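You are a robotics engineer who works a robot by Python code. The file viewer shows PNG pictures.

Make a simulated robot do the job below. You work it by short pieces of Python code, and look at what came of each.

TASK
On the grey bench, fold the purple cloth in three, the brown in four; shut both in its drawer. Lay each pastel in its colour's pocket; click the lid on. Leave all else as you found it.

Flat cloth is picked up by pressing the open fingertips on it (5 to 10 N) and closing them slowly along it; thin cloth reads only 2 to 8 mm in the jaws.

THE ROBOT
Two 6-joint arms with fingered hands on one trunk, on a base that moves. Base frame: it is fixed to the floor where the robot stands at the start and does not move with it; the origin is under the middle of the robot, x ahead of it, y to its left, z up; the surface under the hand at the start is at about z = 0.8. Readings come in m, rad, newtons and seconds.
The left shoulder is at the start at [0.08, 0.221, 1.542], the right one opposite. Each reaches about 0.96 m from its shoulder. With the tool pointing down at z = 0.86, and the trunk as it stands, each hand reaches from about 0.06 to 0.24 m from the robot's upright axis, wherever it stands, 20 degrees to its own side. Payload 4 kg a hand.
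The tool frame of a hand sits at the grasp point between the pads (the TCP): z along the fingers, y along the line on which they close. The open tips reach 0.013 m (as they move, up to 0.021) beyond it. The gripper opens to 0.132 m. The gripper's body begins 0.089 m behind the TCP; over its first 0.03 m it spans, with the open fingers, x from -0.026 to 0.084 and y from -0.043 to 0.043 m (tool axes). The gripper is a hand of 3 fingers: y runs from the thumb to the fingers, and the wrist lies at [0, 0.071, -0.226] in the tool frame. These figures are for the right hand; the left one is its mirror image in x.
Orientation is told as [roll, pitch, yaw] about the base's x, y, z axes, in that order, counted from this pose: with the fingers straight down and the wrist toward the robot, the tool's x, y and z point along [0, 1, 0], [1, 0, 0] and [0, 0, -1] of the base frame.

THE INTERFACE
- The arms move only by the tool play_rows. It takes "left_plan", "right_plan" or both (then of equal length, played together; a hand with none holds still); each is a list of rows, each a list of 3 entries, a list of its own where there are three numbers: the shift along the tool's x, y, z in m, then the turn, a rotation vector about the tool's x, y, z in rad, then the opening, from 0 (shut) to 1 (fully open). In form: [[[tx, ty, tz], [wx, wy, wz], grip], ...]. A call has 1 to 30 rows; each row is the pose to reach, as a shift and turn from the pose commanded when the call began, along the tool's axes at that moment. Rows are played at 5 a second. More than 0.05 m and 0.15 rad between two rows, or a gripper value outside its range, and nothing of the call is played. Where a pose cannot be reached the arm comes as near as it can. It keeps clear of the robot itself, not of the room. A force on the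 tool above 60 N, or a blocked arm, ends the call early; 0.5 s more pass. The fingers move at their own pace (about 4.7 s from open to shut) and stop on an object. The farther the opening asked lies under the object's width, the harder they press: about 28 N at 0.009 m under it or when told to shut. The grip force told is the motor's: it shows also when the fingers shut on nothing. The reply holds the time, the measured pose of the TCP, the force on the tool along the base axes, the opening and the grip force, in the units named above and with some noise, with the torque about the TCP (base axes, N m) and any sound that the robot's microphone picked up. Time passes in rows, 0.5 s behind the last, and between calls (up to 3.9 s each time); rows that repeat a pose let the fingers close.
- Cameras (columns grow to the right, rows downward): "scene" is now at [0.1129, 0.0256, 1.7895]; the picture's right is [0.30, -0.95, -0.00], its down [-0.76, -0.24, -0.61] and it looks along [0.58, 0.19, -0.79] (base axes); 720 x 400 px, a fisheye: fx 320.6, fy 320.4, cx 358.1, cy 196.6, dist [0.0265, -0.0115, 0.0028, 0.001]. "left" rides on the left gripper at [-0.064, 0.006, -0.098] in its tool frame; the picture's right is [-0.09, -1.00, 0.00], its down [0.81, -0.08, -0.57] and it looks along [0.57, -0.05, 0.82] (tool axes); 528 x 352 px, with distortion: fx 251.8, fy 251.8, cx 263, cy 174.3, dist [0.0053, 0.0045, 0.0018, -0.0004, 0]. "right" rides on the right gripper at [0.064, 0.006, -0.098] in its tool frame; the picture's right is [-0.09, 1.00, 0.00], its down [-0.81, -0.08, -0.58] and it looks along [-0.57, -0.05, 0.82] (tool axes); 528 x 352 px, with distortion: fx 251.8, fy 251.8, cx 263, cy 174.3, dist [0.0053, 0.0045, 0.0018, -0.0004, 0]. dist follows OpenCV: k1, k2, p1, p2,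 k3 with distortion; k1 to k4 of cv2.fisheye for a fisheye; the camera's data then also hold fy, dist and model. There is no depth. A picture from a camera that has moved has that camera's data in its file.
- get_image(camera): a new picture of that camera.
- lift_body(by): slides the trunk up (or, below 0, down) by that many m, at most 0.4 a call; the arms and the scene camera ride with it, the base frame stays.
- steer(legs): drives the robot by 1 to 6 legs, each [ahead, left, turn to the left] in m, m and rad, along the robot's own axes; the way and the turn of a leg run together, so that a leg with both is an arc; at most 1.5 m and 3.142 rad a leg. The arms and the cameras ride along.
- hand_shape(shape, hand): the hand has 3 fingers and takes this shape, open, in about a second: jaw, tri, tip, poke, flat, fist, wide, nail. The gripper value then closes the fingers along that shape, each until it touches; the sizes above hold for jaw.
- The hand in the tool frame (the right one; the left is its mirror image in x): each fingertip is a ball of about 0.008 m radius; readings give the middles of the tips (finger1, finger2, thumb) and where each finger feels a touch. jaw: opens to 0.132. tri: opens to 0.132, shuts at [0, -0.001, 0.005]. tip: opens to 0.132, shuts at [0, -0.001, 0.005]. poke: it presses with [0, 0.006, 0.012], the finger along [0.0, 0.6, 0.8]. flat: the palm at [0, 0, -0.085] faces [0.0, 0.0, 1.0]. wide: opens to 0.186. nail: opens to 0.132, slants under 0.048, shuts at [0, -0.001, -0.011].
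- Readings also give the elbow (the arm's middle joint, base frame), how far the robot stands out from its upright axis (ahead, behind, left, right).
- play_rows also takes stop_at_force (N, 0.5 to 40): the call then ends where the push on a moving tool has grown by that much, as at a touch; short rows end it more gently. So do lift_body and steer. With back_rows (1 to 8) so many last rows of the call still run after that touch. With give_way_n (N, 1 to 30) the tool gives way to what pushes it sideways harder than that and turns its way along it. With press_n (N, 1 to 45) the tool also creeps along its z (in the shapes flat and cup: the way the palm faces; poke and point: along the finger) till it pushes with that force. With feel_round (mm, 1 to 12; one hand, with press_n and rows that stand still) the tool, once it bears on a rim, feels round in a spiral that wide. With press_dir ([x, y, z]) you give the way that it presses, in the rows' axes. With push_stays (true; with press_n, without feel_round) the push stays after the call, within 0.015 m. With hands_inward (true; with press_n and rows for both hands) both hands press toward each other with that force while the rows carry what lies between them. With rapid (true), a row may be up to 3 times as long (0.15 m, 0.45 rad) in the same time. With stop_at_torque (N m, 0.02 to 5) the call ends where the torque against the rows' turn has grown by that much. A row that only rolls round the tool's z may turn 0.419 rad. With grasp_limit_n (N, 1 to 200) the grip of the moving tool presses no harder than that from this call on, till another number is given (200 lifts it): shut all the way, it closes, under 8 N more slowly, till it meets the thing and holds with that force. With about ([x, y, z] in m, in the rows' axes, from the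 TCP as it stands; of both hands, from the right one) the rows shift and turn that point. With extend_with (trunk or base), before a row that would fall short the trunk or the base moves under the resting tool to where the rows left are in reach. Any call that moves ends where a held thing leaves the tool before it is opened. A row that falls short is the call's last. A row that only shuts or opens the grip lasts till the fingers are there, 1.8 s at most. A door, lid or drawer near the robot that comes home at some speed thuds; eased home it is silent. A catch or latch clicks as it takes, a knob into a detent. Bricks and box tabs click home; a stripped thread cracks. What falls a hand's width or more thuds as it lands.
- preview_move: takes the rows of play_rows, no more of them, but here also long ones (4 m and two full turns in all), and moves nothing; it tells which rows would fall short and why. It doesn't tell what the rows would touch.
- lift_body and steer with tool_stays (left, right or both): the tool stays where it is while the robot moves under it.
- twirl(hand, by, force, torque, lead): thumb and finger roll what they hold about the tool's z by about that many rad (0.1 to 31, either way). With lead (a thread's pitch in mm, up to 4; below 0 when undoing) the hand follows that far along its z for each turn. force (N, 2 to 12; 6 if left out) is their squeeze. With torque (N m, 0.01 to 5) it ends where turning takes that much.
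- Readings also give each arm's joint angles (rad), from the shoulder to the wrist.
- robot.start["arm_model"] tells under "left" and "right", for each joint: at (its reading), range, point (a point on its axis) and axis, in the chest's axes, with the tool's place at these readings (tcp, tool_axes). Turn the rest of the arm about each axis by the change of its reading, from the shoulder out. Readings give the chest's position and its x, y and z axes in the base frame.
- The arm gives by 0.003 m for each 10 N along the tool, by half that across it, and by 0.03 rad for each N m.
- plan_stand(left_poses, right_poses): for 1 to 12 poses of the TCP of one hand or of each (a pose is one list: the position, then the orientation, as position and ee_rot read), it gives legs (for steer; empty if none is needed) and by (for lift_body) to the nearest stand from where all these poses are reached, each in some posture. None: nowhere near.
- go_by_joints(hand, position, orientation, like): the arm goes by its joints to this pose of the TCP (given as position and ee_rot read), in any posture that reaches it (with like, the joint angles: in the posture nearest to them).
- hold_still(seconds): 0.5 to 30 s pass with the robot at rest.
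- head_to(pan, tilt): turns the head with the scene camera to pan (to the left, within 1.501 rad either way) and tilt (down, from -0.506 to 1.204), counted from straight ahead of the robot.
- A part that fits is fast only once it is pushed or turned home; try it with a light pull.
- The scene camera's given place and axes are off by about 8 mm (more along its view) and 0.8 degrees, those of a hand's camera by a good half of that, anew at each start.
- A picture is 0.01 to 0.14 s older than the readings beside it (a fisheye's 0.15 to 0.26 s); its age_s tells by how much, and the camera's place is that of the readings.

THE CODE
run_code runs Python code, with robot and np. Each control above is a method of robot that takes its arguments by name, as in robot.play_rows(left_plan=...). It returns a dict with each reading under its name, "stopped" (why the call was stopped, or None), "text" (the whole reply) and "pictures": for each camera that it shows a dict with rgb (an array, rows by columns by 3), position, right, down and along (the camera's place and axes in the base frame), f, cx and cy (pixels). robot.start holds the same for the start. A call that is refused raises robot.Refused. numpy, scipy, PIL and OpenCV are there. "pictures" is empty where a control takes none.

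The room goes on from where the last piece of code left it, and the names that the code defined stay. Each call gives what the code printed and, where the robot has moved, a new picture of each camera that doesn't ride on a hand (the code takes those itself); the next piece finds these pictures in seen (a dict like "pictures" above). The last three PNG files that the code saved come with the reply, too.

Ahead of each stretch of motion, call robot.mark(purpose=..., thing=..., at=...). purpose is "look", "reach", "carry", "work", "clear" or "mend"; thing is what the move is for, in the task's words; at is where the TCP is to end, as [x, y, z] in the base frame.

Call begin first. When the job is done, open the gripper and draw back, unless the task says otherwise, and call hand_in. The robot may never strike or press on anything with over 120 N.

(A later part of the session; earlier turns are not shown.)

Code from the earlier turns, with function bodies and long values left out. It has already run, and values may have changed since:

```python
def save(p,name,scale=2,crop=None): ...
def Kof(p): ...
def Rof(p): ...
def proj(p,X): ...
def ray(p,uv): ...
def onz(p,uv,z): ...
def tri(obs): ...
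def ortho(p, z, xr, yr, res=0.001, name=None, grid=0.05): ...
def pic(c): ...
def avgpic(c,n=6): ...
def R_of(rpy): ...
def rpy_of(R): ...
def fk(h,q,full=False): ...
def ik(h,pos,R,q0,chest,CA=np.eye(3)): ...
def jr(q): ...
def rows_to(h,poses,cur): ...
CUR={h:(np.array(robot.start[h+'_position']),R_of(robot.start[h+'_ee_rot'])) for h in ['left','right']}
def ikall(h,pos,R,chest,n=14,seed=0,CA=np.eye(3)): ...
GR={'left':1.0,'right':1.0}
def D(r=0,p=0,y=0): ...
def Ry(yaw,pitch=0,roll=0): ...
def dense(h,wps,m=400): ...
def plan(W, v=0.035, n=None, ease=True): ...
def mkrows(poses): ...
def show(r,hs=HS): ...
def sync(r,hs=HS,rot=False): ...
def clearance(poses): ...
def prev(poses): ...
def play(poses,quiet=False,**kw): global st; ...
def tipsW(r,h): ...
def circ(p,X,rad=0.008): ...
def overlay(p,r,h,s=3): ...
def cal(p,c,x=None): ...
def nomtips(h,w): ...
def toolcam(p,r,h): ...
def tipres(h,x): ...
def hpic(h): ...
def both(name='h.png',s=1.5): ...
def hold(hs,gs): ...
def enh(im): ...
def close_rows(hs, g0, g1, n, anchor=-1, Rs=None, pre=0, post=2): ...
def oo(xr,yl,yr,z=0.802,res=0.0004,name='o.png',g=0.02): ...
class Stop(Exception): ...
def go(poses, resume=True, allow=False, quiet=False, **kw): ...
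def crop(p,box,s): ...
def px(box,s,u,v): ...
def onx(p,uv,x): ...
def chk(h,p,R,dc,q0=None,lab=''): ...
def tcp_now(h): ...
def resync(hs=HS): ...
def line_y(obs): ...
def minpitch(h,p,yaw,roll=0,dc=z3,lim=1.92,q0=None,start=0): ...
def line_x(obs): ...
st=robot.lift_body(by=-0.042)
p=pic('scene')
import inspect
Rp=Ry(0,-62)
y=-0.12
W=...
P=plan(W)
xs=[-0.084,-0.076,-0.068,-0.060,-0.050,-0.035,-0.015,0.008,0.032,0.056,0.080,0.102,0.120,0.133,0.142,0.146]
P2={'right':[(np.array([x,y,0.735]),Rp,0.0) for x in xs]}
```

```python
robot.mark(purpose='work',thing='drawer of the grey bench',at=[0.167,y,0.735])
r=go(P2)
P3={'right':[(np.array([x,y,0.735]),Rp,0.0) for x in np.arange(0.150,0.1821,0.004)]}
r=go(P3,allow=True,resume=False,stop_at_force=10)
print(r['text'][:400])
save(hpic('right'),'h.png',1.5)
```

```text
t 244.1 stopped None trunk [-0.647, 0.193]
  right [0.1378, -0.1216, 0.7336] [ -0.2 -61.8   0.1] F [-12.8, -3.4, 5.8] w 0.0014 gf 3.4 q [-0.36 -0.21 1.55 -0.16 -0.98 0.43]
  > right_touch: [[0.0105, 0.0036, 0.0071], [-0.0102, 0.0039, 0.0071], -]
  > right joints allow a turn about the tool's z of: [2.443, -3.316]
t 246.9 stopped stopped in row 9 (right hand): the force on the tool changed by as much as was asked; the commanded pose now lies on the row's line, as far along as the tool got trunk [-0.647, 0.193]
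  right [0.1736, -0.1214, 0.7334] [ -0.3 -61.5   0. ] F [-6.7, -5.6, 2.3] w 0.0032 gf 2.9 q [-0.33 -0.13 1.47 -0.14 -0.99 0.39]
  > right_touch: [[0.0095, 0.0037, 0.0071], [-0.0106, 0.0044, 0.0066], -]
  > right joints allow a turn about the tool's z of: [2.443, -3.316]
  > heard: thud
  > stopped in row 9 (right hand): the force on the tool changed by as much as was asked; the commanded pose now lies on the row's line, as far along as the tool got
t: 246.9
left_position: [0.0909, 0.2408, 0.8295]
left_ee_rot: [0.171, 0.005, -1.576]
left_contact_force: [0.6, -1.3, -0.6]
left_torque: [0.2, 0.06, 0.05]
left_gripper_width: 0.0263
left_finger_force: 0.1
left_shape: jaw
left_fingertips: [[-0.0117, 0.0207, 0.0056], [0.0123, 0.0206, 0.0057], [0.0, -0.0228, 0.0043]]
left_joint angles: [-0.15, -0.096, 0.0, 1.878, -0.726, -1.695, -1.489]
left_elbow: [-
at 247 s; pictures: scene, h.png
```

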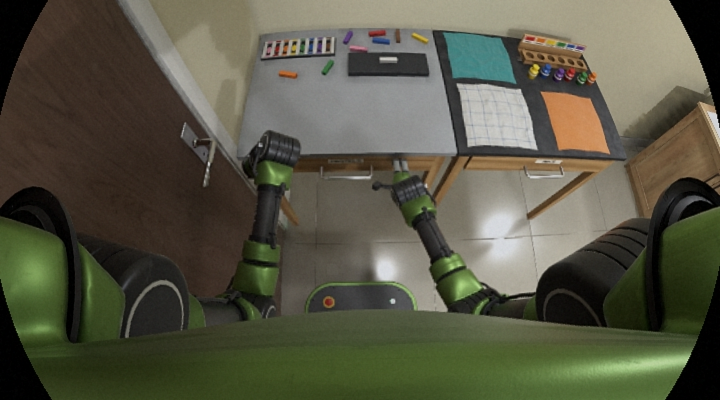

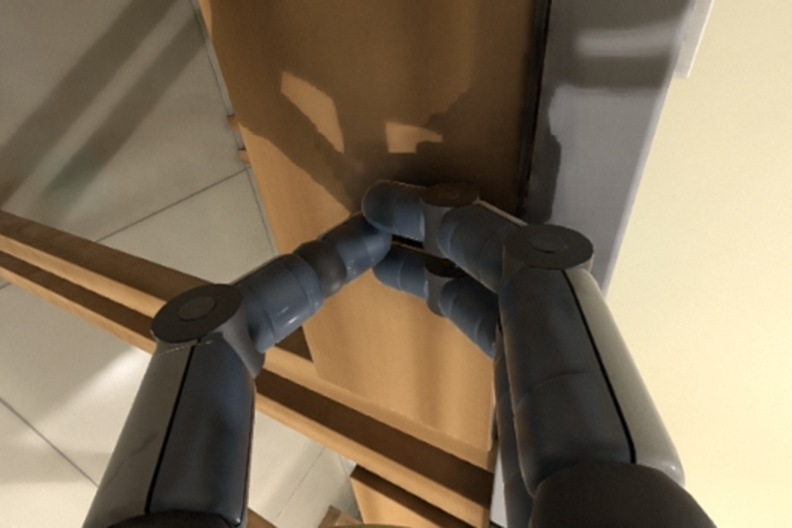

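```python
p=avgpic('scene',6)
save(p,'s.png',5,crop=(250,15,450,95))
save(p,'s2.png',5,crop=(280,140,480,200))
print(onz(p,(346,177),0.703))
o=ortho(p,0.808,(0.42,0.76),(-0.32,0.39),0.0005,'o.png',0.05)
```

```text
[[0.145 0.038 0.703]]
at 247 s; pictures: s.png, s2.png, o.png
```

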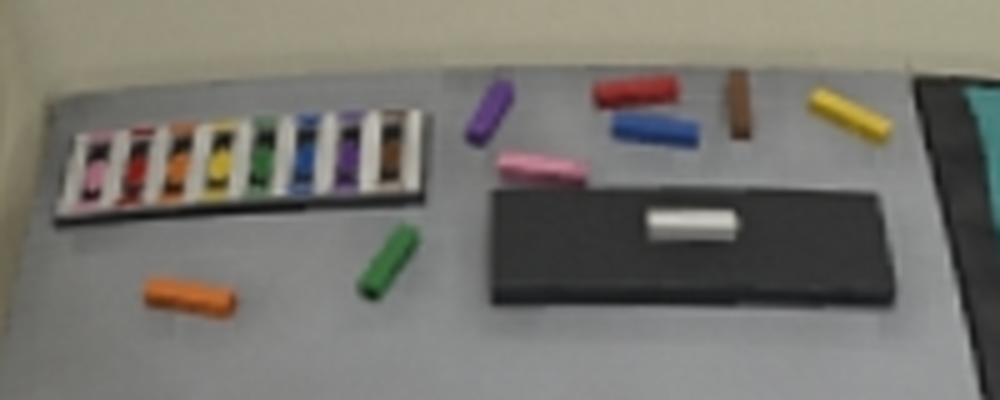

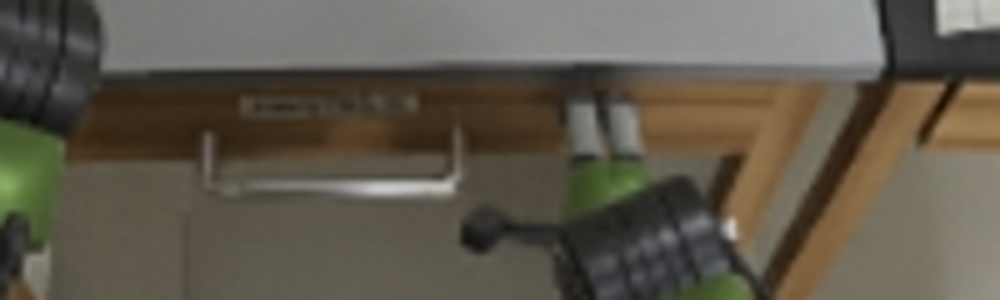

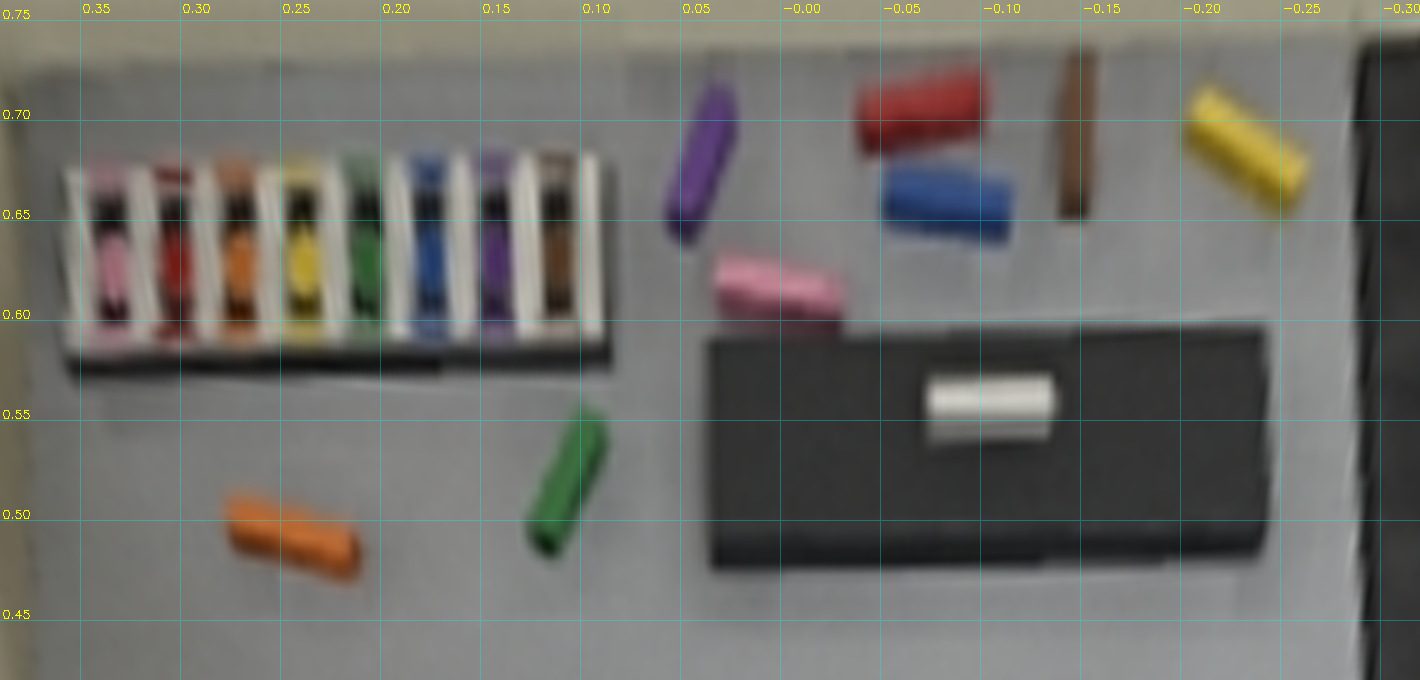

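```python
from scipy.spatial.transform import Rotation as Rot
am=robot.start['arm_model']
for h in ['left','right']:
    print(h,[ (np.round(j['range'],2).tolist(), np.round(j['point'],3).tolist(), np.round(j['axis'],2).tolist()) for j in am[h]['joints']] if 'joints' in am[h] else am[h])
q0=np.array(st['left_joint angles'])
out=ik('left',np.array([0.09,0.24,0.83]),Ry(-90,-10),q0,np.array(st['chest position']))
print(out)
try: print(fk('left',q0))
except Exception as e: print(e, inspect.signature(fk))
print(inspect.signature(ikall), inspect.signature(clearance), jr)
```

```text
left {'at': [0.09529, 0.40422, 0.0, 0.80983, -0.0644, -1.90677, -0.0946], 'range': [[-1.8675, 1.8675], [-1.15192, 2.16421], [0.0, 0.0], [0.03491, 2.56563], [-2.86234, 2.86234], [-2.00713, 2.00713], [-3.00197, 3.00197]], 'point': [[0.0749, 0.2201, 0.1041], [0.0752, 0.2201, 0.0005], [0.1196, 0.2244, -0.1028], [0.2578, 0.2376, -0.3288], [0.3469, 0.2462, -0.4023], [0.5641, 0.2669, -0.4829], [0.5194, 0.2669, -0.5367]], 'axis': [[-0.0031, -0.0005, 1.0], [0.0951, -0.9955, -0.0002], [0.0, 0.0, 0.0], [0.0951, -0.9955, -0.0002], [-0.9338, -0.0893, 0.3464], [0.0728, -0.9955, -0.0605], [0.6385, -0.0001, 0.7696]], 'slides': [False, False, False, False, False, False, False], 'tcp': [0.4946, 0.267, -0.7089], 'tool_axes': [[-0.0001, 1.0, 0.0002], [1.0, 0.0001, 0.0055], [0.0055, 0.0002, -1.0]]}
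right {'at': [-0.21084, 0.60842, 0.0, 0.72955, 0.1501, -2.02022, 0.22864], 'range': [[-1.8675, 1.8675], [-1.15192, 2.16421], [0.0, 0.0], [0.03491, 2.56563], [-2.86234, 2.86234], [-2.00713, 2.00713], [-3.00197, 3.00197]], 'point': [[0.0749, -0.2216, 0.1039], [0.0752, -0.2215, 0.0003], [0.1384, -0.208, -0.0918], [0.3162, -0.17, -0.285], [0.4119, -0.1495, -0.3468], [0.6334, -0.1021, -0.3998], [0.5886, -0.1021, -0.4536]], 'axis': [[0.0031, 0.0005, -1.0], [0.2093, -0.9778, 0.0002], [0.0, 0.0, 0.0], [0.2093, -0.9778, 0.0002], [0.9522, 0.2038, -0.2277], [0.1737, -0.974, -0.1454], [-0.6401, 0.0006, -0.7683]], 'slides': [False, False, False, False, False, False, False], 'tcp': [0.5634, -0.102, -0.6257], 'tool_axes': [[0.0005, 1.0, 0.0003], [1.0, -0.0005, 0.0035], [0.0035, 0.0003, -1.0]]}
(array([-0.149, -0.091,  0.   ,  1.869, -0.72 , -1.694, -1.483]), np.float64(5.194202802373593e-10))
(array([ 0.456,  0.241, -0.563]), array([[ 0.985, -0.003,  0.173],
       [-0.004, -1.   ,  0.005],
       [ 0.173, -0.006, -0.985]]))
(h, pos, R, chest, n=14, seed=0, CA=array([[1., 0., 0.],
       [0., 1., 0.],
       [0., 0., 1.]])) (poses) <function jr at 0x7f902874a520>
at 247 s; pictures: none, as the robot has not moved
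```

```python
def G(yaw,a=0,b=0):
    # a: top of hand leans toward tool +y ; b: top of hand leans toward tool +x
    R0=Ry(yaw,0,0)
    return R0@Rot.from_rotvec(np.radians([a,0,0])).as_matrix()@Rot.from_rotvec(np.radians([0,-b,0])).as_matrix()
print(np.round(G(-90,10,0),3), np.round(G(-90,0,10),3))
RNG=np.array(am['left']['range'])
def follow(h,way,q0,chest,CA_=np.eye(3),n=8):
    # way: list of (pos,yaw,a,b)
    q=np.array(q0,float); out=[]
    for i in range(1,len(way)):
        em=0;m4=0;m5=0;m6=0;m3=9;dq=0;mn5=9
        for s in np.linspace(0,1,n+1)[1:]:
            w0,w1=way[i-1],way[i]
            pos=np.array(w0[0])*(1-s)+np.array(w1[0])*s
            ang=np.array(w0[1:])*(1-s)+np.array(w1[1:])*s
            qn,e=ik(h,pos,G(*ang),q,chest,CA_)
            dq=max(dq,np.abs(qn-q).max()); q=qn
            em=max(em,e);m4=max(m4,abs(q[4]));m5=max(m5,abs(q[5]));m6=max(m6,abs(q[6]));m3=min(m3,q[3]);mn5=min(mn5,abs(q[5]))
        out.append((em,m4,m5,mn5,m6,m3,dq,q.copy()))
    return out
PK={'orange':((0.492,0.243),75),'green':((0.52,0.105),-25),'purple':((0.678,0.038),-17),'pink':((0.612,0.0),85),'red':((0.703,-0.07),97),'blue':((0.657,-0.082),85),'brown':((0.69,-0.148),0),'yellow':((0.683,-0.232),50)}
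PO={'brown':0.111,'purple':0.143,'blue':0.175,'green':0.207,'yellow':0.238,'orange':0.27,'red':0.301,'pink':0.333}
def test(h,name,yawp,yawq,a,b,chest,CA_=np.eye(3)):
    pk=PK[name][0]; pl=(0.628,PO[name],0.82)
    mid=(0.55,0.1 if h=='left' else -0.1,0.88)
    qs=np.array([-0.15,0.5,0,1.2,-0.7,-1.5,-1.5]) if h=='left' else np.array([-0.15,0.5,0,1.2,0.7,-1.5,1.5])*(np.array([1,1,1,1,1,1,1]) if yawq<0 else np.array([1,1,1,1,-1,1,-1]))
    q,e=ik(h,np.array(mid),G(yawq,a,b),qs,chest,CA_)
    o=follow(h,[(mid,yawq,a,b),((*pk,0.87),yawp,a,b),((*pk,0.816),yawp,a,b),((*pk,0.86),yawp,a,b),((0.628,PO[name],0.86),yawq,a,b),(pl,yawq,a,b)],q,chest,CA_,n=5)
    A=np.array([x[:7] for x in o])
    print(f'{h:5s} {name:6s} yaw {yawp:4d}->{yawq:4d} a{a} b{b} errs',np.round(A[:,0],3),'j4 %.2f j5 %.2f/%.2f j6 %.2f j3min %.2f dq %.2f'%(A[:,1].max(),A[:,2].max(),A[:,3].min(),A[:,4].max(),A[:,5].min(),A[:,6].max()))
for bx,sz in [(0.0,1.30),(0.03,1.26)]:
    ch=np.array([bx,0,sz]); print('---',bx,sz)
    test('left','orange',-195,-90,0,0,ch); test('left','orange',-15,-90,0,0,ch)
    test('left','green',-115,-90,0,0,ch); test('left','purple',-107,-90,0,0,ch)
    test('left','pink',-185,-90,10,0,ch); test('left','red',-173,-90,10,0,ch); test('left','blue',-185,-90,0,0,ch)
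    test('left','brown',-90,-90,0,0,ch); test('left','yellow',-220,-90,10,0,ch); 
    test('right','brown',90,90,0,0,ch); test('right','blue',175,90,0,0,ch); test('right','yellow',140,90,0,0,ch);test('right','yellow',140,90,0,10,ch); test('right','blue',-185,-90,0,0,ch)
```

```text
[[ 1.     0.    -0.   ]
 [ 0.    -0.985  0.174]
 [ 0.    -0.174 -0.985]] [[ 0.985  0.    -0.174]
 [ 0.    -1.    -0.   ]
 [-0.174  0.    -0.985]]
--- 0.0 1.3
left  orange yaw -195-> -90 a0 b0 errs [0.082 0.081 0.081 0.018 0.   ] j4 0.77 j5 1.97/1.25 j6 3.00 j3min 1.34 dq 0.37
left  orange yaw  -15-> -90 a0 b0 errs [0.142 0.137 0.138 0.119 0.   ] j4 0.76 j5 2.01/1.80 j6 1.79 j3min 1.34 dq 0.39
left  green  yaw -115-> -90 a0 b0 errs [0.03 0.   0.   0.   0.  ] j4 0.80 j5 2.01/1.86 j6 1.96 j3min 1.31 dq 0.11
left  purple yaw -107-> -90 a0 b0 errs [0.026 0.    0.    0.    0.   ] j4 0.78 j5 2.01/1.69 j6 1.65 j3min 0.85 dq 0.16
left  pink   yaw -185-> -90 a10 b0 errs [0. 0. 0. 0. 0.] j4 0.96 j5 1.97/1.08 j6 2.79 j3min 1.31 dq 0.31
left  red    yaw -173-> -90 a10 b0 errs [0. 0. 0. 0. 0.] j4 0.96 j5 1.98/1.01 j6 2.44 j3min 1.03 dq 0.22
left  blue   yaw -185-> -90 a0 b0 errs [0. 0. 0. 0. 0.] j4 0.77 j5 2.00/1.12 j6 2.71 j3min 1.14 dq 0.27
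left  brown  yaw  -90-> -90 a0 b0 errs [0.04  0.051 0.049 0.064 0.062] j4 0.76 j5 2.01/1.58 j6 1.54 j3min 0.03 dq 0.60
left  yellow yaw -220-> -90 a10 b0 errs [0.028 0.027 0.027 0.    0.   ] j4 0.94 j5 1.91/0.61 j6 3.00 j3min 0.58 dq 0.40
right brown  yaw   90->  90 a0 b0 errs [0.029 0.    0.    0.    0.006] j4 0.78 j5 2.01/1.73 j6 1.64 j3min 0.21 dq 0.28
right blue   yaw  175->  90 a0 b0 errs [0.    0.    0.    0.022 0.03 ] j4 0.78 j5 1.99/1.22 j6 2.80 j3min 0.21 dq 0.44
right yellow yaw  140->  90 a0 b0 errs [0.005 0.    0.    0.048 0.056] j4 0.78 j5 2.01/1.32 j6 2.45 j3min 0.21 dq 0.67
right yellow yaw  140->  90 a0 b10 errs [0.    0.    0.    0.032 0.04 ] j4 0.78 j5 1.94/1.23 j6 2.41 j3min 0.21 dq 0.47
right blue   yaw -185-> -90 a0 b0 errs [0.086 0.086 0.086 0.039 0.   ] j4 0.62 j5 1.72/1.13 j6 3.00 j3min 0.80 dq 0.30
--- 0.03 1.26
left  orange yaw -195-> -90 a0 b0 errs [0.084 0.083 0.083 0.021 0.   ] j4 0.82 j5 2.01/1.37 j6 3.00 j3min 1.55 dq 0.33
left  orange yaw  -15-> -90 a0 b0 errs [0.159 0.154 0.154 0.137 0.   ] j4 0.82 j5 2.01/1.92 j6 1.90 j3min 1.55 dq 0.41
left  green  yaw -115-> -90 a0 b0 errs [0.053 0.011 0.011 0.012 0.008] j4 0.85 j5 2.01/1.97 j6 2.04 j3min 1.53 dq 0.10
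left  purple yaw -107-> -90 a0 b0 errs [0.051 0.    0.    0.025 0.022] j4 0.84 j5 2.01/1.85 j6 1.75 j3min 1.14 dq 0.14
left  pink   yaw -185-> -90 a10 b0 errs [0.014 0.    0.    0.    0.   ] j4 1.02 j5 2.01/1.22 j6 2.81 j3min 1.53 dq 0.27
left  red    yaw -173-> -90 a10 b0 errs [0.017 0.    0.    0.    0.   ] j4 1.02 j5 2.01/1.17 j6 2.50 j3min 1.27 dq 0.20
left  blue   yaw -185-> -90 a0 b0 errs [0.023 0.    0.    0.019 0.016] j4 0.82 j5 2.01/1.28 j6 2.73 j3min 1.36 dq 0.25
left  brown  yaw  -90-> -90 a0 b0 errs [0.064 0.027 0.026 0.09  0.088] j4 0.83 j5 2.01/1.71 j6 1.63 j3min 0.03 dq 0.49
left  yellow yaw -220-> -90 a10 b0 errs [0.026 0.026 0.026 0.    0.   ] j4 0.99 j5 2.01/0.85 j6 3.00 j3min 0.98 dq 0.34
right brown  yaw   90->  90 a0 b0 errs [0.054 0.    0.    0.033 0.02 ] j4 0.84 j5 2.01/1.93 j6 1.73 j3min 0.45 dq 0.38
right blue   yaw  175->  90 a0 b0 errs [0.022 0.    0.    0.001 0.008] j4 0.82 j5 2.01/1.36 j6 2.82 j3min 0.21 dq 0.70
right yellow yaw  140->  90 a0 b0 errs [0.03  0.    0.    0.028 0.035] j4 0.83 j5 2.01/1.45 j6 2.51 j3min 0.21 dq 0.47
right yellow yaw  140->  90 a0 b10 errs [0.008 0.    0.    0.012 0.019] j4 0.82 j5 2.01/1.37 j6 2.46 j3min 0.21 dq 0.76
right blue   yaw -185-> -90 a0 b0 errs [0.089 0.089 0.089 0.044 0.   ] j4 0.64 j5 1.83/1.29 j6 3.00 j3min 1.09 dq 0.27
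at 247 s; pictures: none, as the robot has not moved
```

```python
def _rv(a,t): 
    a=np.asarray(a,float); return Rot.from_rotvec(a/np.linalg.norm(a)*t).as_matrix()
def wrapa(x): return (x+np.pi)%(2*np.pi)-np.pi
AM={}
for h in ['left','right']:
    m=am[h]; P_=np.array(m['point']); A_=np.array(m['axis']); at=np.array(m['at'])
    R0=fk(h,at)[1]; t0=fk(h,at)[0]
    S=P_[1];E=P_[3];Wp=P_[5]
    az=np.arctan2(Wp[1]-S[1],Wp[0]-S[0])
    el=lambda v: np.arctan2(v[2],np.hypot(v[0],v[1]))
    AM[h]=dict(S=S,L1=np.linalg.norm(E-S),L2=np.linalg.norm(Wp-E),az=az,e1=el(E-S),e2=el(Wp-E),A=A_,at=at,R0=R0,wt=R0.T@(Wp-t0))
def aik(h,pos,R,chest,hd=0.0):
    M=AM[h]; C=_rv([0,0,1],hd)
    p_=C.T@(np.asarray(pos)-chest); R_=C.T@R
    w=p_+R_@M['wt']; d=w-M['S']; D=np.linalg.norm(d); L1,L2=M['L1'],M['L2']
    if D>L1+L2-1e-4: return None,D,None
    az=np.arctan2(d[1],d[0]); e=np.arctan2(d[2],np.hypot(d[0],d[1]))
    a1=np.arccos((L1*L1+D*D-L2*L2)/(2*L1*D)); a2=np.arccos((L2*L2+D*D-L1*L1)/(2*L2*D))
    e1=e-a1; e2=e+a2
    A=M['A']; d0=(az-M['az'])*np.sign(A[0][2]); d1=e1-M['e1']; d3=(e2-e1)-(M['e2']-M['e1'])
    R3=_rv(A[0],d0)@_rv(A[1],d1)@_rv(A[3],d3)
    Q=R3.T@R_@M['R0'].T   # = R4 R5 R6 (deltas)
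    at=M['at']
    # to zero-wrist frame
    a4=A[4]/np.linalg.norm(A[4]); a5=A[5]/np.linalg.norm(A[5]); a6=A[6]/np.linalg.norm(A[6])
    Z4=_rv(a4,-at[4]); a5z=Z4@a5; Z5=_rv(a5z,-at[5]); a6z=Z5@Z4@a6; Z6=_rv(a6z,-at[6])
    Qz=Q@(Z6@Z5@Z4).T   # = R(a4,q4)R(a5z,q5)R(a6z,q6)
    s6=np.sign(a6z@a4); B=np.stack([np.cross(a5z,a4),a5z,a4],1); 
    al,be,ga=Rot.from_matrix(B.T@Qz@B).as_euler('ZYZ')
    q4,q5,q6=wrapa(al+np.pi),-be,wrapa(ga+np.pi)*s6
    q=np.array([at[0]+d0,at[1]+d1,0,at[3]+d3,q4,q5,q6])
    elb=chest+C@(M['S']+L1*np.array([np.cos(e1)*np.cos(az),np.cos(e1)*np.sin(az),np.sin(e1)]))
    return q,D,elb
for h in ['left','right']:
    print(aik(h,np.array(st[h+'_position']),R_of(st[h+'_ee_rot']),np.array(st['chest position'])), st[h+'_joint angles'], st[h+'_elbow'], AM[h]['L1']+AM[h]['L2'])
def ev(h,name,yawp,yawq,a,b,chest,hd=0,zh=0.855):
    pk=PK[name][0]; pl=(0.628,PO[name])
    way=[((*pk,0.816),yawp),((*pk,zh),yawp),(((pk[0]+pl[0])/2,(pk[1]+pl[1])/2,zh),(yawp+yawq)/2),((*pl,zh),yawq),((*pl,0.82),yawq)]
    Dm=0;j5=0;j6=0;prevq=None;jump=False
    for pos,yw in way:
        q,D,e=aik(h,np.array(pos),G(yw,a,b),chest,hd); Dm=max(Dm,D)
        if q is None: return Dm,9,9
        j5=max(j5,abs(q[5])); j6=max(j6,abs(q[6]))
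        if prevq is not None and abs(q[6]-prevq[6])>3: j6=9
        prevq=q
    return Dm,j5,j6
opts={'orange':[('left',165,90),('left',-195,-90),('left',-15,-90),('right',165,90),('right',165,270)],
'green':[('left',-115,-90),('left',65,90),('right',-115,-90),('right',65,90)],
'purple':[('left',-107,-90),('left',73,90),('right',73,90),('right',-107,-90)],
'pink':[('left',-185,-90),('left',-5,-90),('right',175,270)],
'red':[('left',-173,-90),('right',187,270)],
'blue':[('left',-185,-90),('right',175,90),('right',175,270)],
'brown':[('left',-90,-90),('right',90,90)],
'yellow':[('left',-220,-90),('left',-40,-90),('right',140,90),('right',-40,-90)]}
for bx,by,hd,sz in [(0.0,0,0,1.33),(0.04,0,0,1.36),(0.04,-0.08,0,1.36),(0.02,-0.1,0,1.33)]:
    ch=np.array([bx,by,sz]); print('---',bx,by,hd,sz)
    for n_,L in opts.items():
        print(n_,' | '.join(f'{h[0]} {yp}>{yq}: D%.3f j5 %.2f j6 %.2f'%ev(h,n_,yp,yq,0,0,ch,np.radians(hd)) for h,yp,yq in L))
```

```text
Traceback (most recent call last):
  File "code91", line 8, in <module>
    R0=fk(h,at)[1]; t0=fk(h,at)[0]
       ~~^^^^^^
  File "code3", line 8, in fk
    m=AM[h]; R=np.eye(3); t=np.zeros(3); pts=[]
      ~~^^^
KeyError: 'left'
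at 247 s; pictures: none, as the robot has not moved
```

```python
AM=robot.start['arm_model']
print(fk('left',np.array(st['left_joint angles'])))
KM={}
for h in ['left','right']:
    m=am[h]; P_=np.array(m['point']); A_=np.array(m['axis']); at=np.array(m['at'])
    R0=fk(h,at)[1]; t0=fk(h,at)[0]
    S=P_[1];E=P_[3];Wp=P_[5]
    az=np.arctan2(Wp[1]-S[1],Wp[0]-S[0])
    el=lambda v: np.arctan2(v[2],np.hypot(v[0],v[1]))
    KM[h]=dict(S=S,L1=np.linalg.norm(E-S),L2=np.linalg.norm(Wp-E),az=az,e1=el(E-S),e2=el(Wp-E),A=A_,at=at,R0=R0,wt=R0.T@(Wp-t0))
def aik(h,pos,R,chest,hd=0.0):
    M=KM[h]; C=_rv([0,0,1],hd)
    p_=C.T@(np.asarray(pos)-chest); R_=C.T@R
    w=p_+R_@M['wt']; d=w-M['S']; D=np.linalg.norm(d); L1,L2=M['L1'],M['L2']
    if D>L1+L2-1e-4: return None,D,None
    az=np.arctan2(d[1],d[0]); e=np.arctan2(d[2],np.hypot(d[0],d[1]))
    a1=np.arccos((L1*L1+D*D-L2*L2)/(2*L1*D)); a2=np.arccos((L2*L2+D*D-L1*L1)/(2*L2*D))
    e1=e-a1; e2=e+a2
    A=M['A']; d0=(az-M['az'])*np.sign(A[0][2]); d1=e1-M['e1']; d3=(e2-e1)-(M['e2']-M['e1'])
    R3=_rv(A[0],d0)@_rv(A[1],d1)@_rv(A[3],d3)
    Q=R3.T@R_@M['R0'].T
    at=M['at']
    a4=A[4]/np.linalg.norm(A[4]); a5=A[5]/np.linalg.norm(A[5]); a6=A[6]/np.linalg.norm(A[6])
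    Z4=_rv(a4,-at[4]); a5z=Z4@a5; Z5=_rv(a5z,-at[5]); a6z=Z5@Z4@a6; Z6=_rv(a6z,-at[6])
    Qz=Q@(Z6@Z5@Z4).T
    s6=np.sign(a6z@a4); B=np.stack([np.cross(a5z,a4),a5z,a4],1); 
    al,be,ga=Rot.from_matrix(B.T@Qz@B).as_euler('ZYZ')
    q4,q5,q6=wrapa(al+np.pi),-be,wrapa(ga+np.pi)*s6
    q=np.array([at[0]+d0,at[1]+d1,0,at[3]+d3,q4,q5,q6])
    elb=chest+C@(M['S']+L1*np.array([np.cos(e1)*np.cos(az),np.cos(e1)*np.sin(az),np.sin(e1)]))
    return q,D,elb
for h in ['left','right']:
    print(aik(h,np.array(st[h+'_position']),R_of(st[h+'_ee_rot']),np.array(st['chest position'])), st[h+'_joint angles'], st[h+'_elbow'], KM[h]['L1']+KM[h]['L2'])
def ev(h,name,yawp,yawq,a,b,chest,hd=0,zh=0.855):
    pk=PK[name][0]; pl=(0.628,PO[name])
    way=[((*pk,0.816),yawp),((*pk,zh),yawp),(((pk[0]+pl[0])/2,(pk[1]+pl[1])/2,zh),(yawp+yawq)/2),((*pl,zh),yawq),((*pl,0.82),yawq)]
    Dm=0;j5=0;j6=0;prevq=None;jump=False
    for pos,yw in way:
        q,D,e=aik(h,np.array(pos),G(yw,a,b),chest,hd); Dm=max(Dm,D)
        if q is None: return Dm,9,9
        j5=max(j5,abs(q[5])); j6=max(j6,abs(q[6]))
        if prevq is not None and abs(q[6]-prevq[6])>3: j6=9
        prevq=q
    return Dm,j5,j6
opts={'orange':[('left',165,90),('left',-195,-90),('left',-15,-90),('right',165,90),('right',165,270)],
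'green':[('left',-115,-90),('left',65,90),('right',-115,-90),('right',65,90)],
'purple':[('left',-107,-90),('left',73,90),('right',73,90),('right',-107,-90)],
'pink':[('left',-185,-90),('left',-5,-90),('right',175,270)],
'red':[('left',-173,-90),('right',187,270)],
'blue':[('left',-185,-90),('right',175,90),('right',175,270)],
'brown':[('left',-90,-90),('right',90,90)],
'yellow':[('left',-220,-90),('left',-40,-90),('right',140,90),('right',-40,-90)]}
for bx,by,hd,sz in [(0.0,0,0,1.33),(0.04,0,0,1.36),(0.04,-0.08,0,1.36),(0.02,-0.1,0,1.33)]:
    ch=np.array([bx,by,sz]); print('---',bx,by,hd,sz)
    for n_,L in opts.items():
        print(n_,' | '.join(f'{h[0]} {yp}>{yq}: D%.3f j5 %.2f j6 %.2f'%ev(h,n_,yp,yq,0,0,ch,np.radians(hd)) for h,yp,yq in L))
```

```text
(array([ 0.456,  0.241, -0.563]), array([[ 0.985, -0.003,  0.173],
       [-0.004, -1.   ,  0.005],
       [ 0.173, -0.006, -0.985]]))
(array([-0.148, -0.088,  0.   ,  1.864, -0.724, -1.69 , -1.489]), np.float64(0.4892726008708524), array([-0.287,  0.22 ,  1.018])) [-0.15, -0.096, 0.0, 1.878, -0.726, -1.695, -1.489] [-0.287, 0.221, 1.018] 0.7210742778158459
(array([-0.323, -0.121,  0.   ,  1.46 , -0.143, -0.991,  0.384]), np.float64(0.5853221212925921), array([-0.299, -0.223,  1.018])) [-0.326, -0.129, 0.0, 1.473, -0.143, -0.991, 0.386] [-0.299, -0.224, 1.018] 0.7211011483990706
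--- 0.0 0 0 1.33
orange l 165>90: D0.634 j5 1.91 j6 2.80 | l -195>-90: D0.622 j5 1.81 j6 9.00 | l -15>-90: D0.622 j5 2.61 j6 1.73 | r 165>90: D0.737 j5 9.00 j6 9.00 | r 165>270: D0.738 j5 9.00 j6 9.00
green l -115>-90: D0.627 j5 1.88 j6 1.87 | l 65>90: D0.625 j5 2.08 j6 1.68 | r -115>-90: D0.717 j5 1.35 j6 2.60 | r 65>90: D0.725 j5 9.00 j6 9.00
purple l -107>-90: D0.696 j5 1.93 j6 1.54 | l 73>90: D0.697 j5 1.78 j6 1.77 | r 73>90: D0.761 j5 9.00 j6 9.00 | r -107>-90: D0.688 j5 1.36 j6 2.16
pink l -185>-90: D0.623 j5 1.74 j6 2.80 | l -5>-90: D0.710 j5 2.27 j6 1.81 | r 175>270: D0.776 j5 9.00 j6 9.00
red l -173>-90: D0.695 j5 1.78 j6 2.44 | r 187>270: D0.756 j5 9.00 j6 9.00
blue l -185>-90: D0.658 j5 1.90 j6 2.67 | r 175>90: D0.766 j5 9.00 j6 9.00 | r 175>270: D0.702 j5 1.28 j6 9.00
brown l -90>-90: D0.809 j5 9.00 j6 9.00 | r 90>90: D0.728 j5 9.00 j6 9.00
yellow l -220>-90: D0.745 j5 9.00 j6 9.00 | l -40>-90: D0.877 j5 9.00 j6 9.00 | r 140>90: D0.806 j5 9.00 j6 9.00 | r -40>-90: D0.724 j5 9.00 j6 9.00
--- 0.04 0 0 1.36
orange l 165>90: D0.614 j5 1.91 j6 2.77 | l -195>-90: D0.602 j5 1.80 j6 9.00 | l -15>-90: D0.602 j5 2.57 j6 1.72 | r 165>90: D0.724 j5 9.00 j6 9.00 | r 165>270: D0.734 j5 9.00 j6 9.00
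green l -115>-90: D0.608 j5 1.87 j6 1.81 | l 65>90: D0.605 j5 2.04 j6 1.66 | r -115>-90: D0.700 j5 1.29 j6 2.63 | r 65>90: D0.768 j5 9.00 j6 9.00
purple l -107>-90: D0.677 j5 1.93 j6 1.54 | l 73>90: D0.675 j5 1.77 j6 1.76 | r 73>90: D0.741 j5 9.00 j6 9.00 | r -107>-90: D0.670 j5 1.35 j6 2.18
pink l -185>-90: D0.603 j5 1.72 j6 2.76 | l -5>-90: D0.689 j5 2.30 j6 1.81 | r 175>270: D0.758 j5 9.00 j6 9.00
red l -173>-90: D0.677 j5 1.76 j6 2.42 | r 187>270: D0.738 j5 9.00 j6 9.00
blue l -185>-90: D0.641 j5 1.91 j6 2.63 | r 175>90: D0.748 j5 9.00 j6 9.00 | r 175>270: D0.684 j5 1.29 j6 9.00
brown l -90>-90: D0.790 j5 9.00 j6 9.00 | r 90>90: D0.724 j5 9.00 j6 9.00
yellow l -220>-90: D0.729 j5 9.00 j6 9.00 | l -40>-90: D0.858 j5 9.00 j6 9.00 | r 140>90: D0.789 j5 9.00 j6 9.00 | r -40>-90: D0.716 j5 2.15 j6 2.06
--- 0.04 -0.08 0 1.36
orange l 165>90: D0.634 j5 1.97 j6 2.55 | l -195>-90: D0.605 j5 1.70 j6 9.00 | l -15>-90: D0.605 j5 2.50 j6 1.83 | r 165>90: D0.785 j5 9.00 j6 9.00 | r 165>270: D0.769 j5 9.00 j6 9.00
green l -115>-90: D0.602 j5 1.78 j6 1.95 | l 65>90: D0.617 j5 2.16 j6 1.53 | r -115>-90: D0.730 j5 9.00 j6 9.00 | r 65>90: D0.762 j5 9.00 j6 9.00
purple l -107>-90: D0.651 j5 1.86 j6 1.68 | l 73>90: D0.666 j5 1.86 j6 1.64 | r 73>90: D0.780 j5 9.00 j6 9.00 | r -107>-90: D0.708 j5 1.19 j6 2.25
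pink l -185>-90: D0.614 j5 1.62 j6 2.92 | l -5>-90: D0.667 j5 2.39 j6 1.91 | r 175>270: D0.812 j5 9.00 j6 9.00
red l -173>-90: D0.646 j5 1.66 j6 2.58 | r 187>270: D0.790 j5 9.00 j6 9.00
blue l -185>-90: D0.609 j5 1.82 j6 2.78 | r 175>90: D0.800 j5 9.00 j6 9.00 | r 175>270: D0.726 j5 9.00 j6 9.00
brown l -90>-90: D0.749 j5 9.00 j6 9.00 | r 90>90: D0.758 j5 9.00 j6 9.00
yellow l -220>-90: D0.687 j5 1.74 j6 9.00 | l -40>-90: D0.814 j5 9.00 j6 9.00 | r 140>90: D0.845 j5 9.00 j6 9.00 | r -40>-90: D0.749 j5 9.00 j6 9.00
--- 0.02 -0.1 0 1.33
orange l 165>90: D0.643 j5 2.01 j6 2.56 | l -195>-90: D0.609 j5 1.72 j6 9.00 | l -15>-90: D0.609 j5 2.53 j6 1.88 | r 165>90: D0.729 j5 9.00 j6 9.00 | r 165>270: D0.729 j5 9.00 j6 9.00
green l -115>-90: D0.604 j5 1.80 j6 2.05 | l 65>90: D0.624 j5 2.23 j6 1.54 | r -115>-90: D0.745 j5 9.00 j6 9.00 | r 65>90: D0.729 j5 9.00 j6 9.00
purple l -107>-90: D0.649 j5 1.87 j6 1.75 | l 73>90: D0.669 j5 1.92 j6 1.64 | r 73>90: D0.794 j5 9.00 j6 9.00 | r -107>-90: D0.721 j5 9.00 j6 9.00
pink l -185>-90: D0.621 j5 1.63 j6 2.99 | l -5>-90: D0.667 j5 2.45 j6 1.95 | r 175>270: D0.829 j5 9.00 j6 9.00
red l -173>-90: D0.642 j5 1.68 j6 2.64 | r 187>270: D0.807 j5 9.00 j6 9.00
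blue l -185>-90: D0.604 j5 1.83 j6 2.85 | r 175>90: D0.817 j5 9.00 j6 9.00 | r 175>270: D0.726 j5 9.00 j6 9.00
brown l -90>-90: D0.743 j5 9.00 j6 9.00 | r 90>90: D0.721 j5 9.00 j6 9.00
yellow l -220>-90: D0.680 j5 1.76 j6 9.00 | l -40>-90: D0.808 j5 9.00 j6 9.00 | r 140>90: D0.862 j5 9.00 j6 9.00 | r -40>-90: D0.765 j5 9.00 j6 9.00
at 247 s; pictures: none, as the robot has not moved
```

```python
def handpts(h):
    s=1 if h=='right' else -1
    pts=[((s*0.084,0.006,-0.089),0.003),((s*0.084,0.006,-0.119),0.003),((s*0.064,0.006,-0.1),0.022),((0,0.071,-0.226),0.066)]
    for sx in (-0.026,0.026):
        for sy in (-1,1):
            pts+=[((sx,sy*0.043,-0.089),0),((sx,sy*0.043,-0.135),0),((sx*0.5,sy*0.043,-0.04),0.012)]
    return np.array([p_[0] for p_ in pts]),np.array([p_[1] for p_ in pts])
HP={h:handpts(h) for h in ('left','right')}
def wallc(h,pos,R):
    P_,r_=HP[h]; w=np.asarray(pos)+P_@R.T
    return (w[:,0]+r_).max(),(w[:,1]+r_).max()
def ev2(h,name,yawp,yawq,a,b,chest,hd=0,zh=0.85):
    pk=PK[name][0]; pl=(0.628,PO[name])
    way=[((*pk,0.816),yawp),((*pk,zh),yawp),(((pk[0]+pl[0])/2,(pk[1]+pl[1])/2,zh),(yawp+yawq)/2),((*pl,zh),yawq),((*pl,0.82),yawq)]
    Dm=0;j5=0;j6=0;prevq=None;mx=0;my=0
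    for pos,yw in way:
        R=G(yw,a,b); x_,y_=wallc(h,pos,R); mx=max(mx,x_);my=max(my,y_)
        if mx>0.742 or my>0.378: return None
        q,D,e=aik(h,np.array(pos),R,chest,hd); Dm=max(Dm,D)
        if q is None or D>0.712 or abs(q[5])>1.96 or abs(q[6])>2.95 or abs(q[5])<0.25: return None
        j5=max(j5,abs(q[5])); j6=max(j6,abs(q[6]))
        if prevq is not None and abs(q[6]-prevq[6])>3: return None
        prevq=q
    return Dm,j5,j6,mx,my
AB=sorted([(a,b) for a in (-20,-15,-10,-5,0,5,10,15,20) for b in (-15,-10,-5,0,5,10,15)],key=lambda t:t[0]**2+2*t[1]**2)
opts['brown']+=[('right',-90,-90),('left',90,90)]
opts['yellow']+=[('left',140,90),('right',140,270),('left',-205,-90)]
opts['orange']+=[('left',-180,-90)]
for bx,by,hd,sz in [(0.0,0,0,1.32),(0.0,0,0,1.26),(0.03,0.0,0,1.32),(0.03,0.03,0,1.28)]:
    ch=np.array([bx,by,sz]); print('---',bx,by,hd,sz)
    for n_,L in opts.items():
        res=[]
        for h,yp,yq in L:
            for a,b in AB:
                e=ev2(h,n_,yp,yq,a,b,ch,np.radians(hd))
                if e: res.append(f'{h[0]} {yp}>{yq} a{a} b{b}'); break
        print(n_,' | '.join(res))
```

```text
--- 0.0 0 0 1.32
orange l 165>90 a-10 b0
green l -115>-90 a0 b0 | l 65>90 a0 b15 | r -115>-90 a5 b0
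purple l -107>-90 a0 b0 | l 73>90 a-10 b10 | r 73>90 a-15 b5 | r -107>-90 a5 b-10
pink l -185>-90 a15 b0
red l -173>-90 a20 b-10
blue l -185>-90 a0 b0 | r 175>90 a-15 b10
brown r 90>90 a-5 b5
yellow l -205>-90 a10 b-5
--- 0.0 0 0 1.26
orange l 165>90 a-10 b10
green l -115>-90 a0 b-5 | r -115>-90 a0 b0
purple l -107>-90 a10 b-10 | l 73>90 a-10 b10 | r -107>-90 a5 b-10
pink l -185>-90 a15 b0
red l -173>-90 a20 b-10
blue l -185>-90 a0 b-10 | r 175>90 a-15 b5
brown l -90>-90 a-15 b-15 | r 90>90 a-20 b15
yellow l -205>-90 a5 b0
--- 0.03 0.0 0 1.32
orange l 165>90 a-10 b0
green l -115>-90 a0 b0 | l 65>90 a0 b15 | r -115>-90 a0 b0
purple l -107>-90 a0 b-5 | l 73>90 a-10 b10 | r 73>90 a-20 b0 | r -107>-90 a5 b-10
pink l -185>-90 a15 b0
red l -173>-90 a20 b-10
blue l -185>-90 a-5 b0 | r 175>90 a-10 b5
brown l -90>-90 a-20 b-10 | r 90>90 a-10 b5
yellow l -205>-90 a5 b0
--- 0.03 0.03 0 1.28
orange l 165>90 a-10 b10 | r 165>90 a-20 b10
green l -115>-90 a0 b-10 | r -115>-90 a0 b0
purple l -107>-90 a0 b-15 | l 73>90 a-10 b10 | r -107>-90 a5 b-10
pink l -185>-90 a15 b0
red l -173>-90 a20 b-10
blue l -185>-90 a0 b-15
brown l -90>-90 a-20 b-15
yellow r 140>90 a-10 b10 | l -205>-90 a5 b-5
at 247 s; pictures: none, as the robot has not moved
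```

```python
for bx in (-0.03,0.0,0.02):
  for sz in (1.394,1.43,1.46,1.49):
    ch=np.array([bx,0,sz]); s=f'{bx} {sz}: '
    for a in (0,-10,-15,-20):
        q,D,e=aik('left',np.array([0.492,0.243,0.816]),G(-15,a,0),ch)
        q1,D1,e=aik('left',np.array([0.492,0.243,0.85]),G(-15,a,0),ch)
        s+=f' a{a}: j5 %.2f/%.2f'%(q[5],q1[5])
    for a in (0,-10):
        q,D,e=aik('left',np.array([0.628,0.27,0.82]),G(-90,a,0),ch); s+=f' | place a{a} D %.3f'%D+(' j5 %.2f'%q[5] if q is not None else '')
    print(s)
ch=np.array([0,0,1.32])
for yp in (-195,-185,-175,-170,-165):
    print(yp,[(a,b) for a,b in AB if ev2('left','orange',yp,-90,a,b,ch)][:6])
```

```text
-0.03 1.394:  a0: j5 -2.30/-2.39 a-10: j5 -2.20/-2.30 a-15: j5 -2.14/-2.24 a-20: j5 -2.08/-2.17 | place a0 D 0.680 j5 -1.54 | place a-10 D 0.675 j5 -1.52
-0.03 1.43:  a0: j5 -2.19/-2.29 a-10: j5 -2.10/-2.20 a-15: j5 -2.04/-2.14 a-20: j5 -1.97/-2.07 | place a0 D 0.699 j5 -1.43 | place a-10 D 0.694 j5 -1.40
-0.03 1.46:  a0: j5 -2.09/-2.20 a-10: j5 -2.01/-2.11 a-15: j5 -1.95/-2.05 a-20: j5 -1.88/-1.99 | place a0 D 0.716 j5 -1.31 | place a-10 D 0.711 j5 -1.28
-0.03 1.49:  a0: j5 -1.98/-2.10 a-10: j5 -1.91/-2.02 a-15: j5 -1.86/-1.96 a-20: j5 -1.79/-1.90 | place a0 D 0.733 | place a-10 D 0.728
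0.0 1.394:  a0: j5 -2.34/-2.43 a-10: j5 -2.23/-2.33 a-15: j5 -2.17/-2.26 a-20: j5 -2.09/-2.19 | place a0 D 0.654 j5 -1.60 | place a-10 D 0.649 j5 -1.58
0.0 1.43:  a0: j5 -2.23/-2.33 a-10: j5 -2.13/-2.23 a-15: j5 -2.06/-2.16 a-20: j5 -1.99/-2.09 | place a0 D 0.674 j5 -1.51 | place a-10 D 0.669 j5 -1.48
0.0 1.46:  a0: j5 -2.14/-2.24 a-10: j5 -2.04/-2.14 a-15: j5 -1.98/-2.08 a-20: j5 -1.90/-2.00 | place a0 D 0.691 j5 -1.42 | place a-10 D 0.686 j5 -1.38
0.0 1.49:  a0: j5 -2.04/-2.15 a-10: j5 -1.95/-2.05 a-15: j5 -1.88/-1.99 a-20: j5 -1.81/-1.92 | place a0 D 0.710 j5 -1.30 | place a-10 D 0.704 j5 -1.27
0.02 1.394:  a0: j5 -2.36/-2.45 a-10: j5 -2.25/-2.34 a-15: j5 -2.18/-2.27 a-20: j5 -2.10/-2.20 | place a0 D 0.637 j5 -1.63 | place a-10 D 0.632 j5 -1.61
0.02 1.43:  a0: j5 -2.25/-2.35 a-10: j5 -2.14/-2.24 a-15: j5 -2.08/-2.17 a-20: j5 -2.00/-2.10 | place a0 D 0.658 j5 -1.54 | place a-10 D 0.652 j5 -1.52
0.02 1.46:  a0: j5 -2.16/-2.27 a-10: j5 -2.06/-2.15 a-15: j5 -1.99/-2.09 a-20: j5 -1.91/-2.01 | place a0 D 0.676 j5 -1.46 | place a-10 D 0.670 j5 -1.43
0.02 1.49:  a0: j5 -2.07/-2.18 a-10: j5 -1.96/-2.07 a-15: j5 -1.90/-2.00 a-20: j5 -1.82/-1.92 | place a0 D 0.694 j5 -1.37 | place a-10 D 0.689 j5 -1.33
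-195 []
-185 []
-175 [(20, 10)]
-170 [(15, 5), (10, 10), (20, 0), (15, 10), (20, 5), (20, 10)]
-165 [(0, 0), (-5, 0), (5, 0), (0, -5), (0, 5), (-5, -5)]
at 247 s; pictures: none, as the robot has not moved
```

```python
resync(['right']); print(CUR['right'][0])
ch=np.array(st['chest position'])
for pos,R in [((0.07,-0.25,0.95),Ry(80,-35)),((0.07,-0.25,0.95),Ry(80,-25)),((0.10,-0.25,0.95),Ry(80,-30))]:
    print(aik('right',np.array(pos),R,ch))
W={'right':[(np.array([0.115,-0.135,0.76]),Ry(5,-60),0.05),(np.array([0.085,-0.19,0.86]),Ry(40,-48),0.15),(np.array([0.085,-0.25,0.95]),Ry(80,-32),0.25)]}
P=plan(W); print(len(P['right'])); print(prev(P))
for p_,R,g in P['right']: print(np.round(p_,3), np.round(wallc('right',p_,R),3))
```

```text
[ 0.173 -0.121  0.733]
(array([-0.166, -0.31 ,  0.   ,  2.333, -0.754, -1.661, -1.225]), np.float64(0.3531835188873987), array([-0.369, -0.234,  1.026]))
(array([-0.146, -0.191,  0.   ,  2.29 , -0.752, -1.839, -1.402]), np.float64(0.366589226651589), array([-0.325, -0.226,  1.019]))
(array([-0.14 , -0.167,  0.   ,  2.243, -0.745, -1.751, -1.334]), np.float64(0.3809592854752152), array([-0.316, -0.224,  1.018]))
19
 clear right maxy -0.032 maxx 0.103 ikerr 0.0000 |j5| 1.73 |j6| 1.29 [-0.15 -0.23 2.29 -0.75 -1.72 -1.29]
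19 rows: every row is in reach
True
[ 0.168 -0.122  0.735] [ 0.166 -0.035]
[ 0.153 -0.125  0.74 ] [ 0.151 -0.038]
[ 0.13 -0.13  0.75] [ 0.129 -0.042]
[ 0.113 -0.137  0.763] [ 0.113 -0.05 ]
[ 0.104 -0.145  0.779] [ 0.107 -0.059]
[ 0.097 -0.154  0.796] [ 0.102 -0.07 ]
[ 0.092 -0.163  0.813] [ 0.098 -0.073]
[ 0.088 -0.172  0.83 ] [ 0.096 -0.075]
[ 0.086 -0.182  0.846] [ 0.095 -0.077]
[ 0.085 -0.19   0.861] [ 0.095 -0.079]
[ 0.085 -0.199  0.875] [ 0.096 -0.085]
[ 0.085 -0.208  0.888] [ 0.096 -0.091]
[ 0.085 -0.216  0.902] [ 0.096 -0.096]
[ 0.085 -0.225  0.914] [ 0.096 -0.101]
[ 0.085 -0.233  0.926] [ 0.095 -0.105]
[ 0.085 -0.24   0.937] [ 0.094 -0.109]
[ 0.085 -0.246  0.944] [ 0.094 -0.112]
[ 0.085 -0.249  0.949] [ 0.093 -0.114]
[ 0.085 -0.25   0.95 ] [ 0.093 -0.114]
at 247 s; pictures: scene
```

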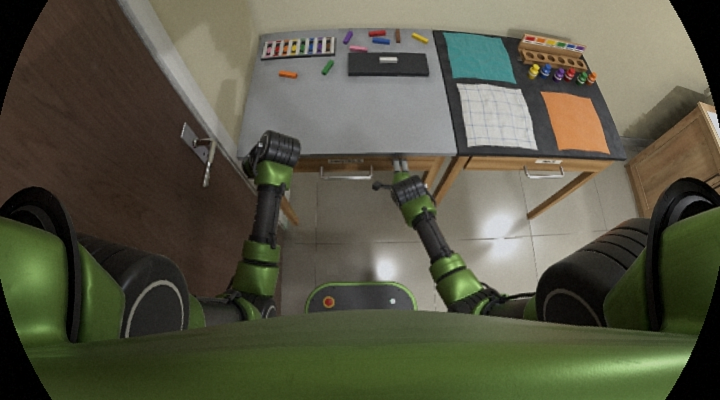

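```python
robot.mark(purpose='clear',thing='drawer of the grey bench',at=[0.085,-0.25,0.95])
r=go(P)
robot.mark(purpose='reach',thing='orange pastel',at=[0.467,0.24,0.925])
st=robot.lift_body(by=0.096); print(st['stopped'], st['chest position'], st['left_position'], st['right_position'])
st=robot.steer(legs=[[0.376,0,0]]); print(st['stopped'], st['t'], st['robot x, y, heading'], st['chest position'], st['left_position'], st['right_position'])
resync(); print(CUR['left'][0],CUR['right'][0])
pL=hpic('left'); pR=hpic('right'); save(pL,'hl.png',2); save(pR,'hr.png',2)
```

```text
t 251.1 stopped None trunk [-0.647, 0.193]
  right [0.0875, -0.2487, 0.9499] [-32.   -5.6  81.4] F [1.3, -2.7, 0.3] w 0.032 gf 0.0 q [-0.15 -0.24 2.29 -0.74 -1.71 -1.28]
  > right joints allow a turn about the tool's z of: [0.349, -1.571]
None [-0.3677, 0.0003, 1.4905] [0.0902, 0.2404, 0.9245] [0.0876, -0.249, 1.0447]
None 255.2 [0.002, -0.0012, 0.002] [0.0097, 0.0002, 1.4903] [0.4634, 0.242, 0.9245] [0.4626, -0.2473, 1.0449]
[0.464 0.243 0.925] [ 0.463 -0.247  1.046]
at 255 s; pictures: scene, hl.png, hr.png
```

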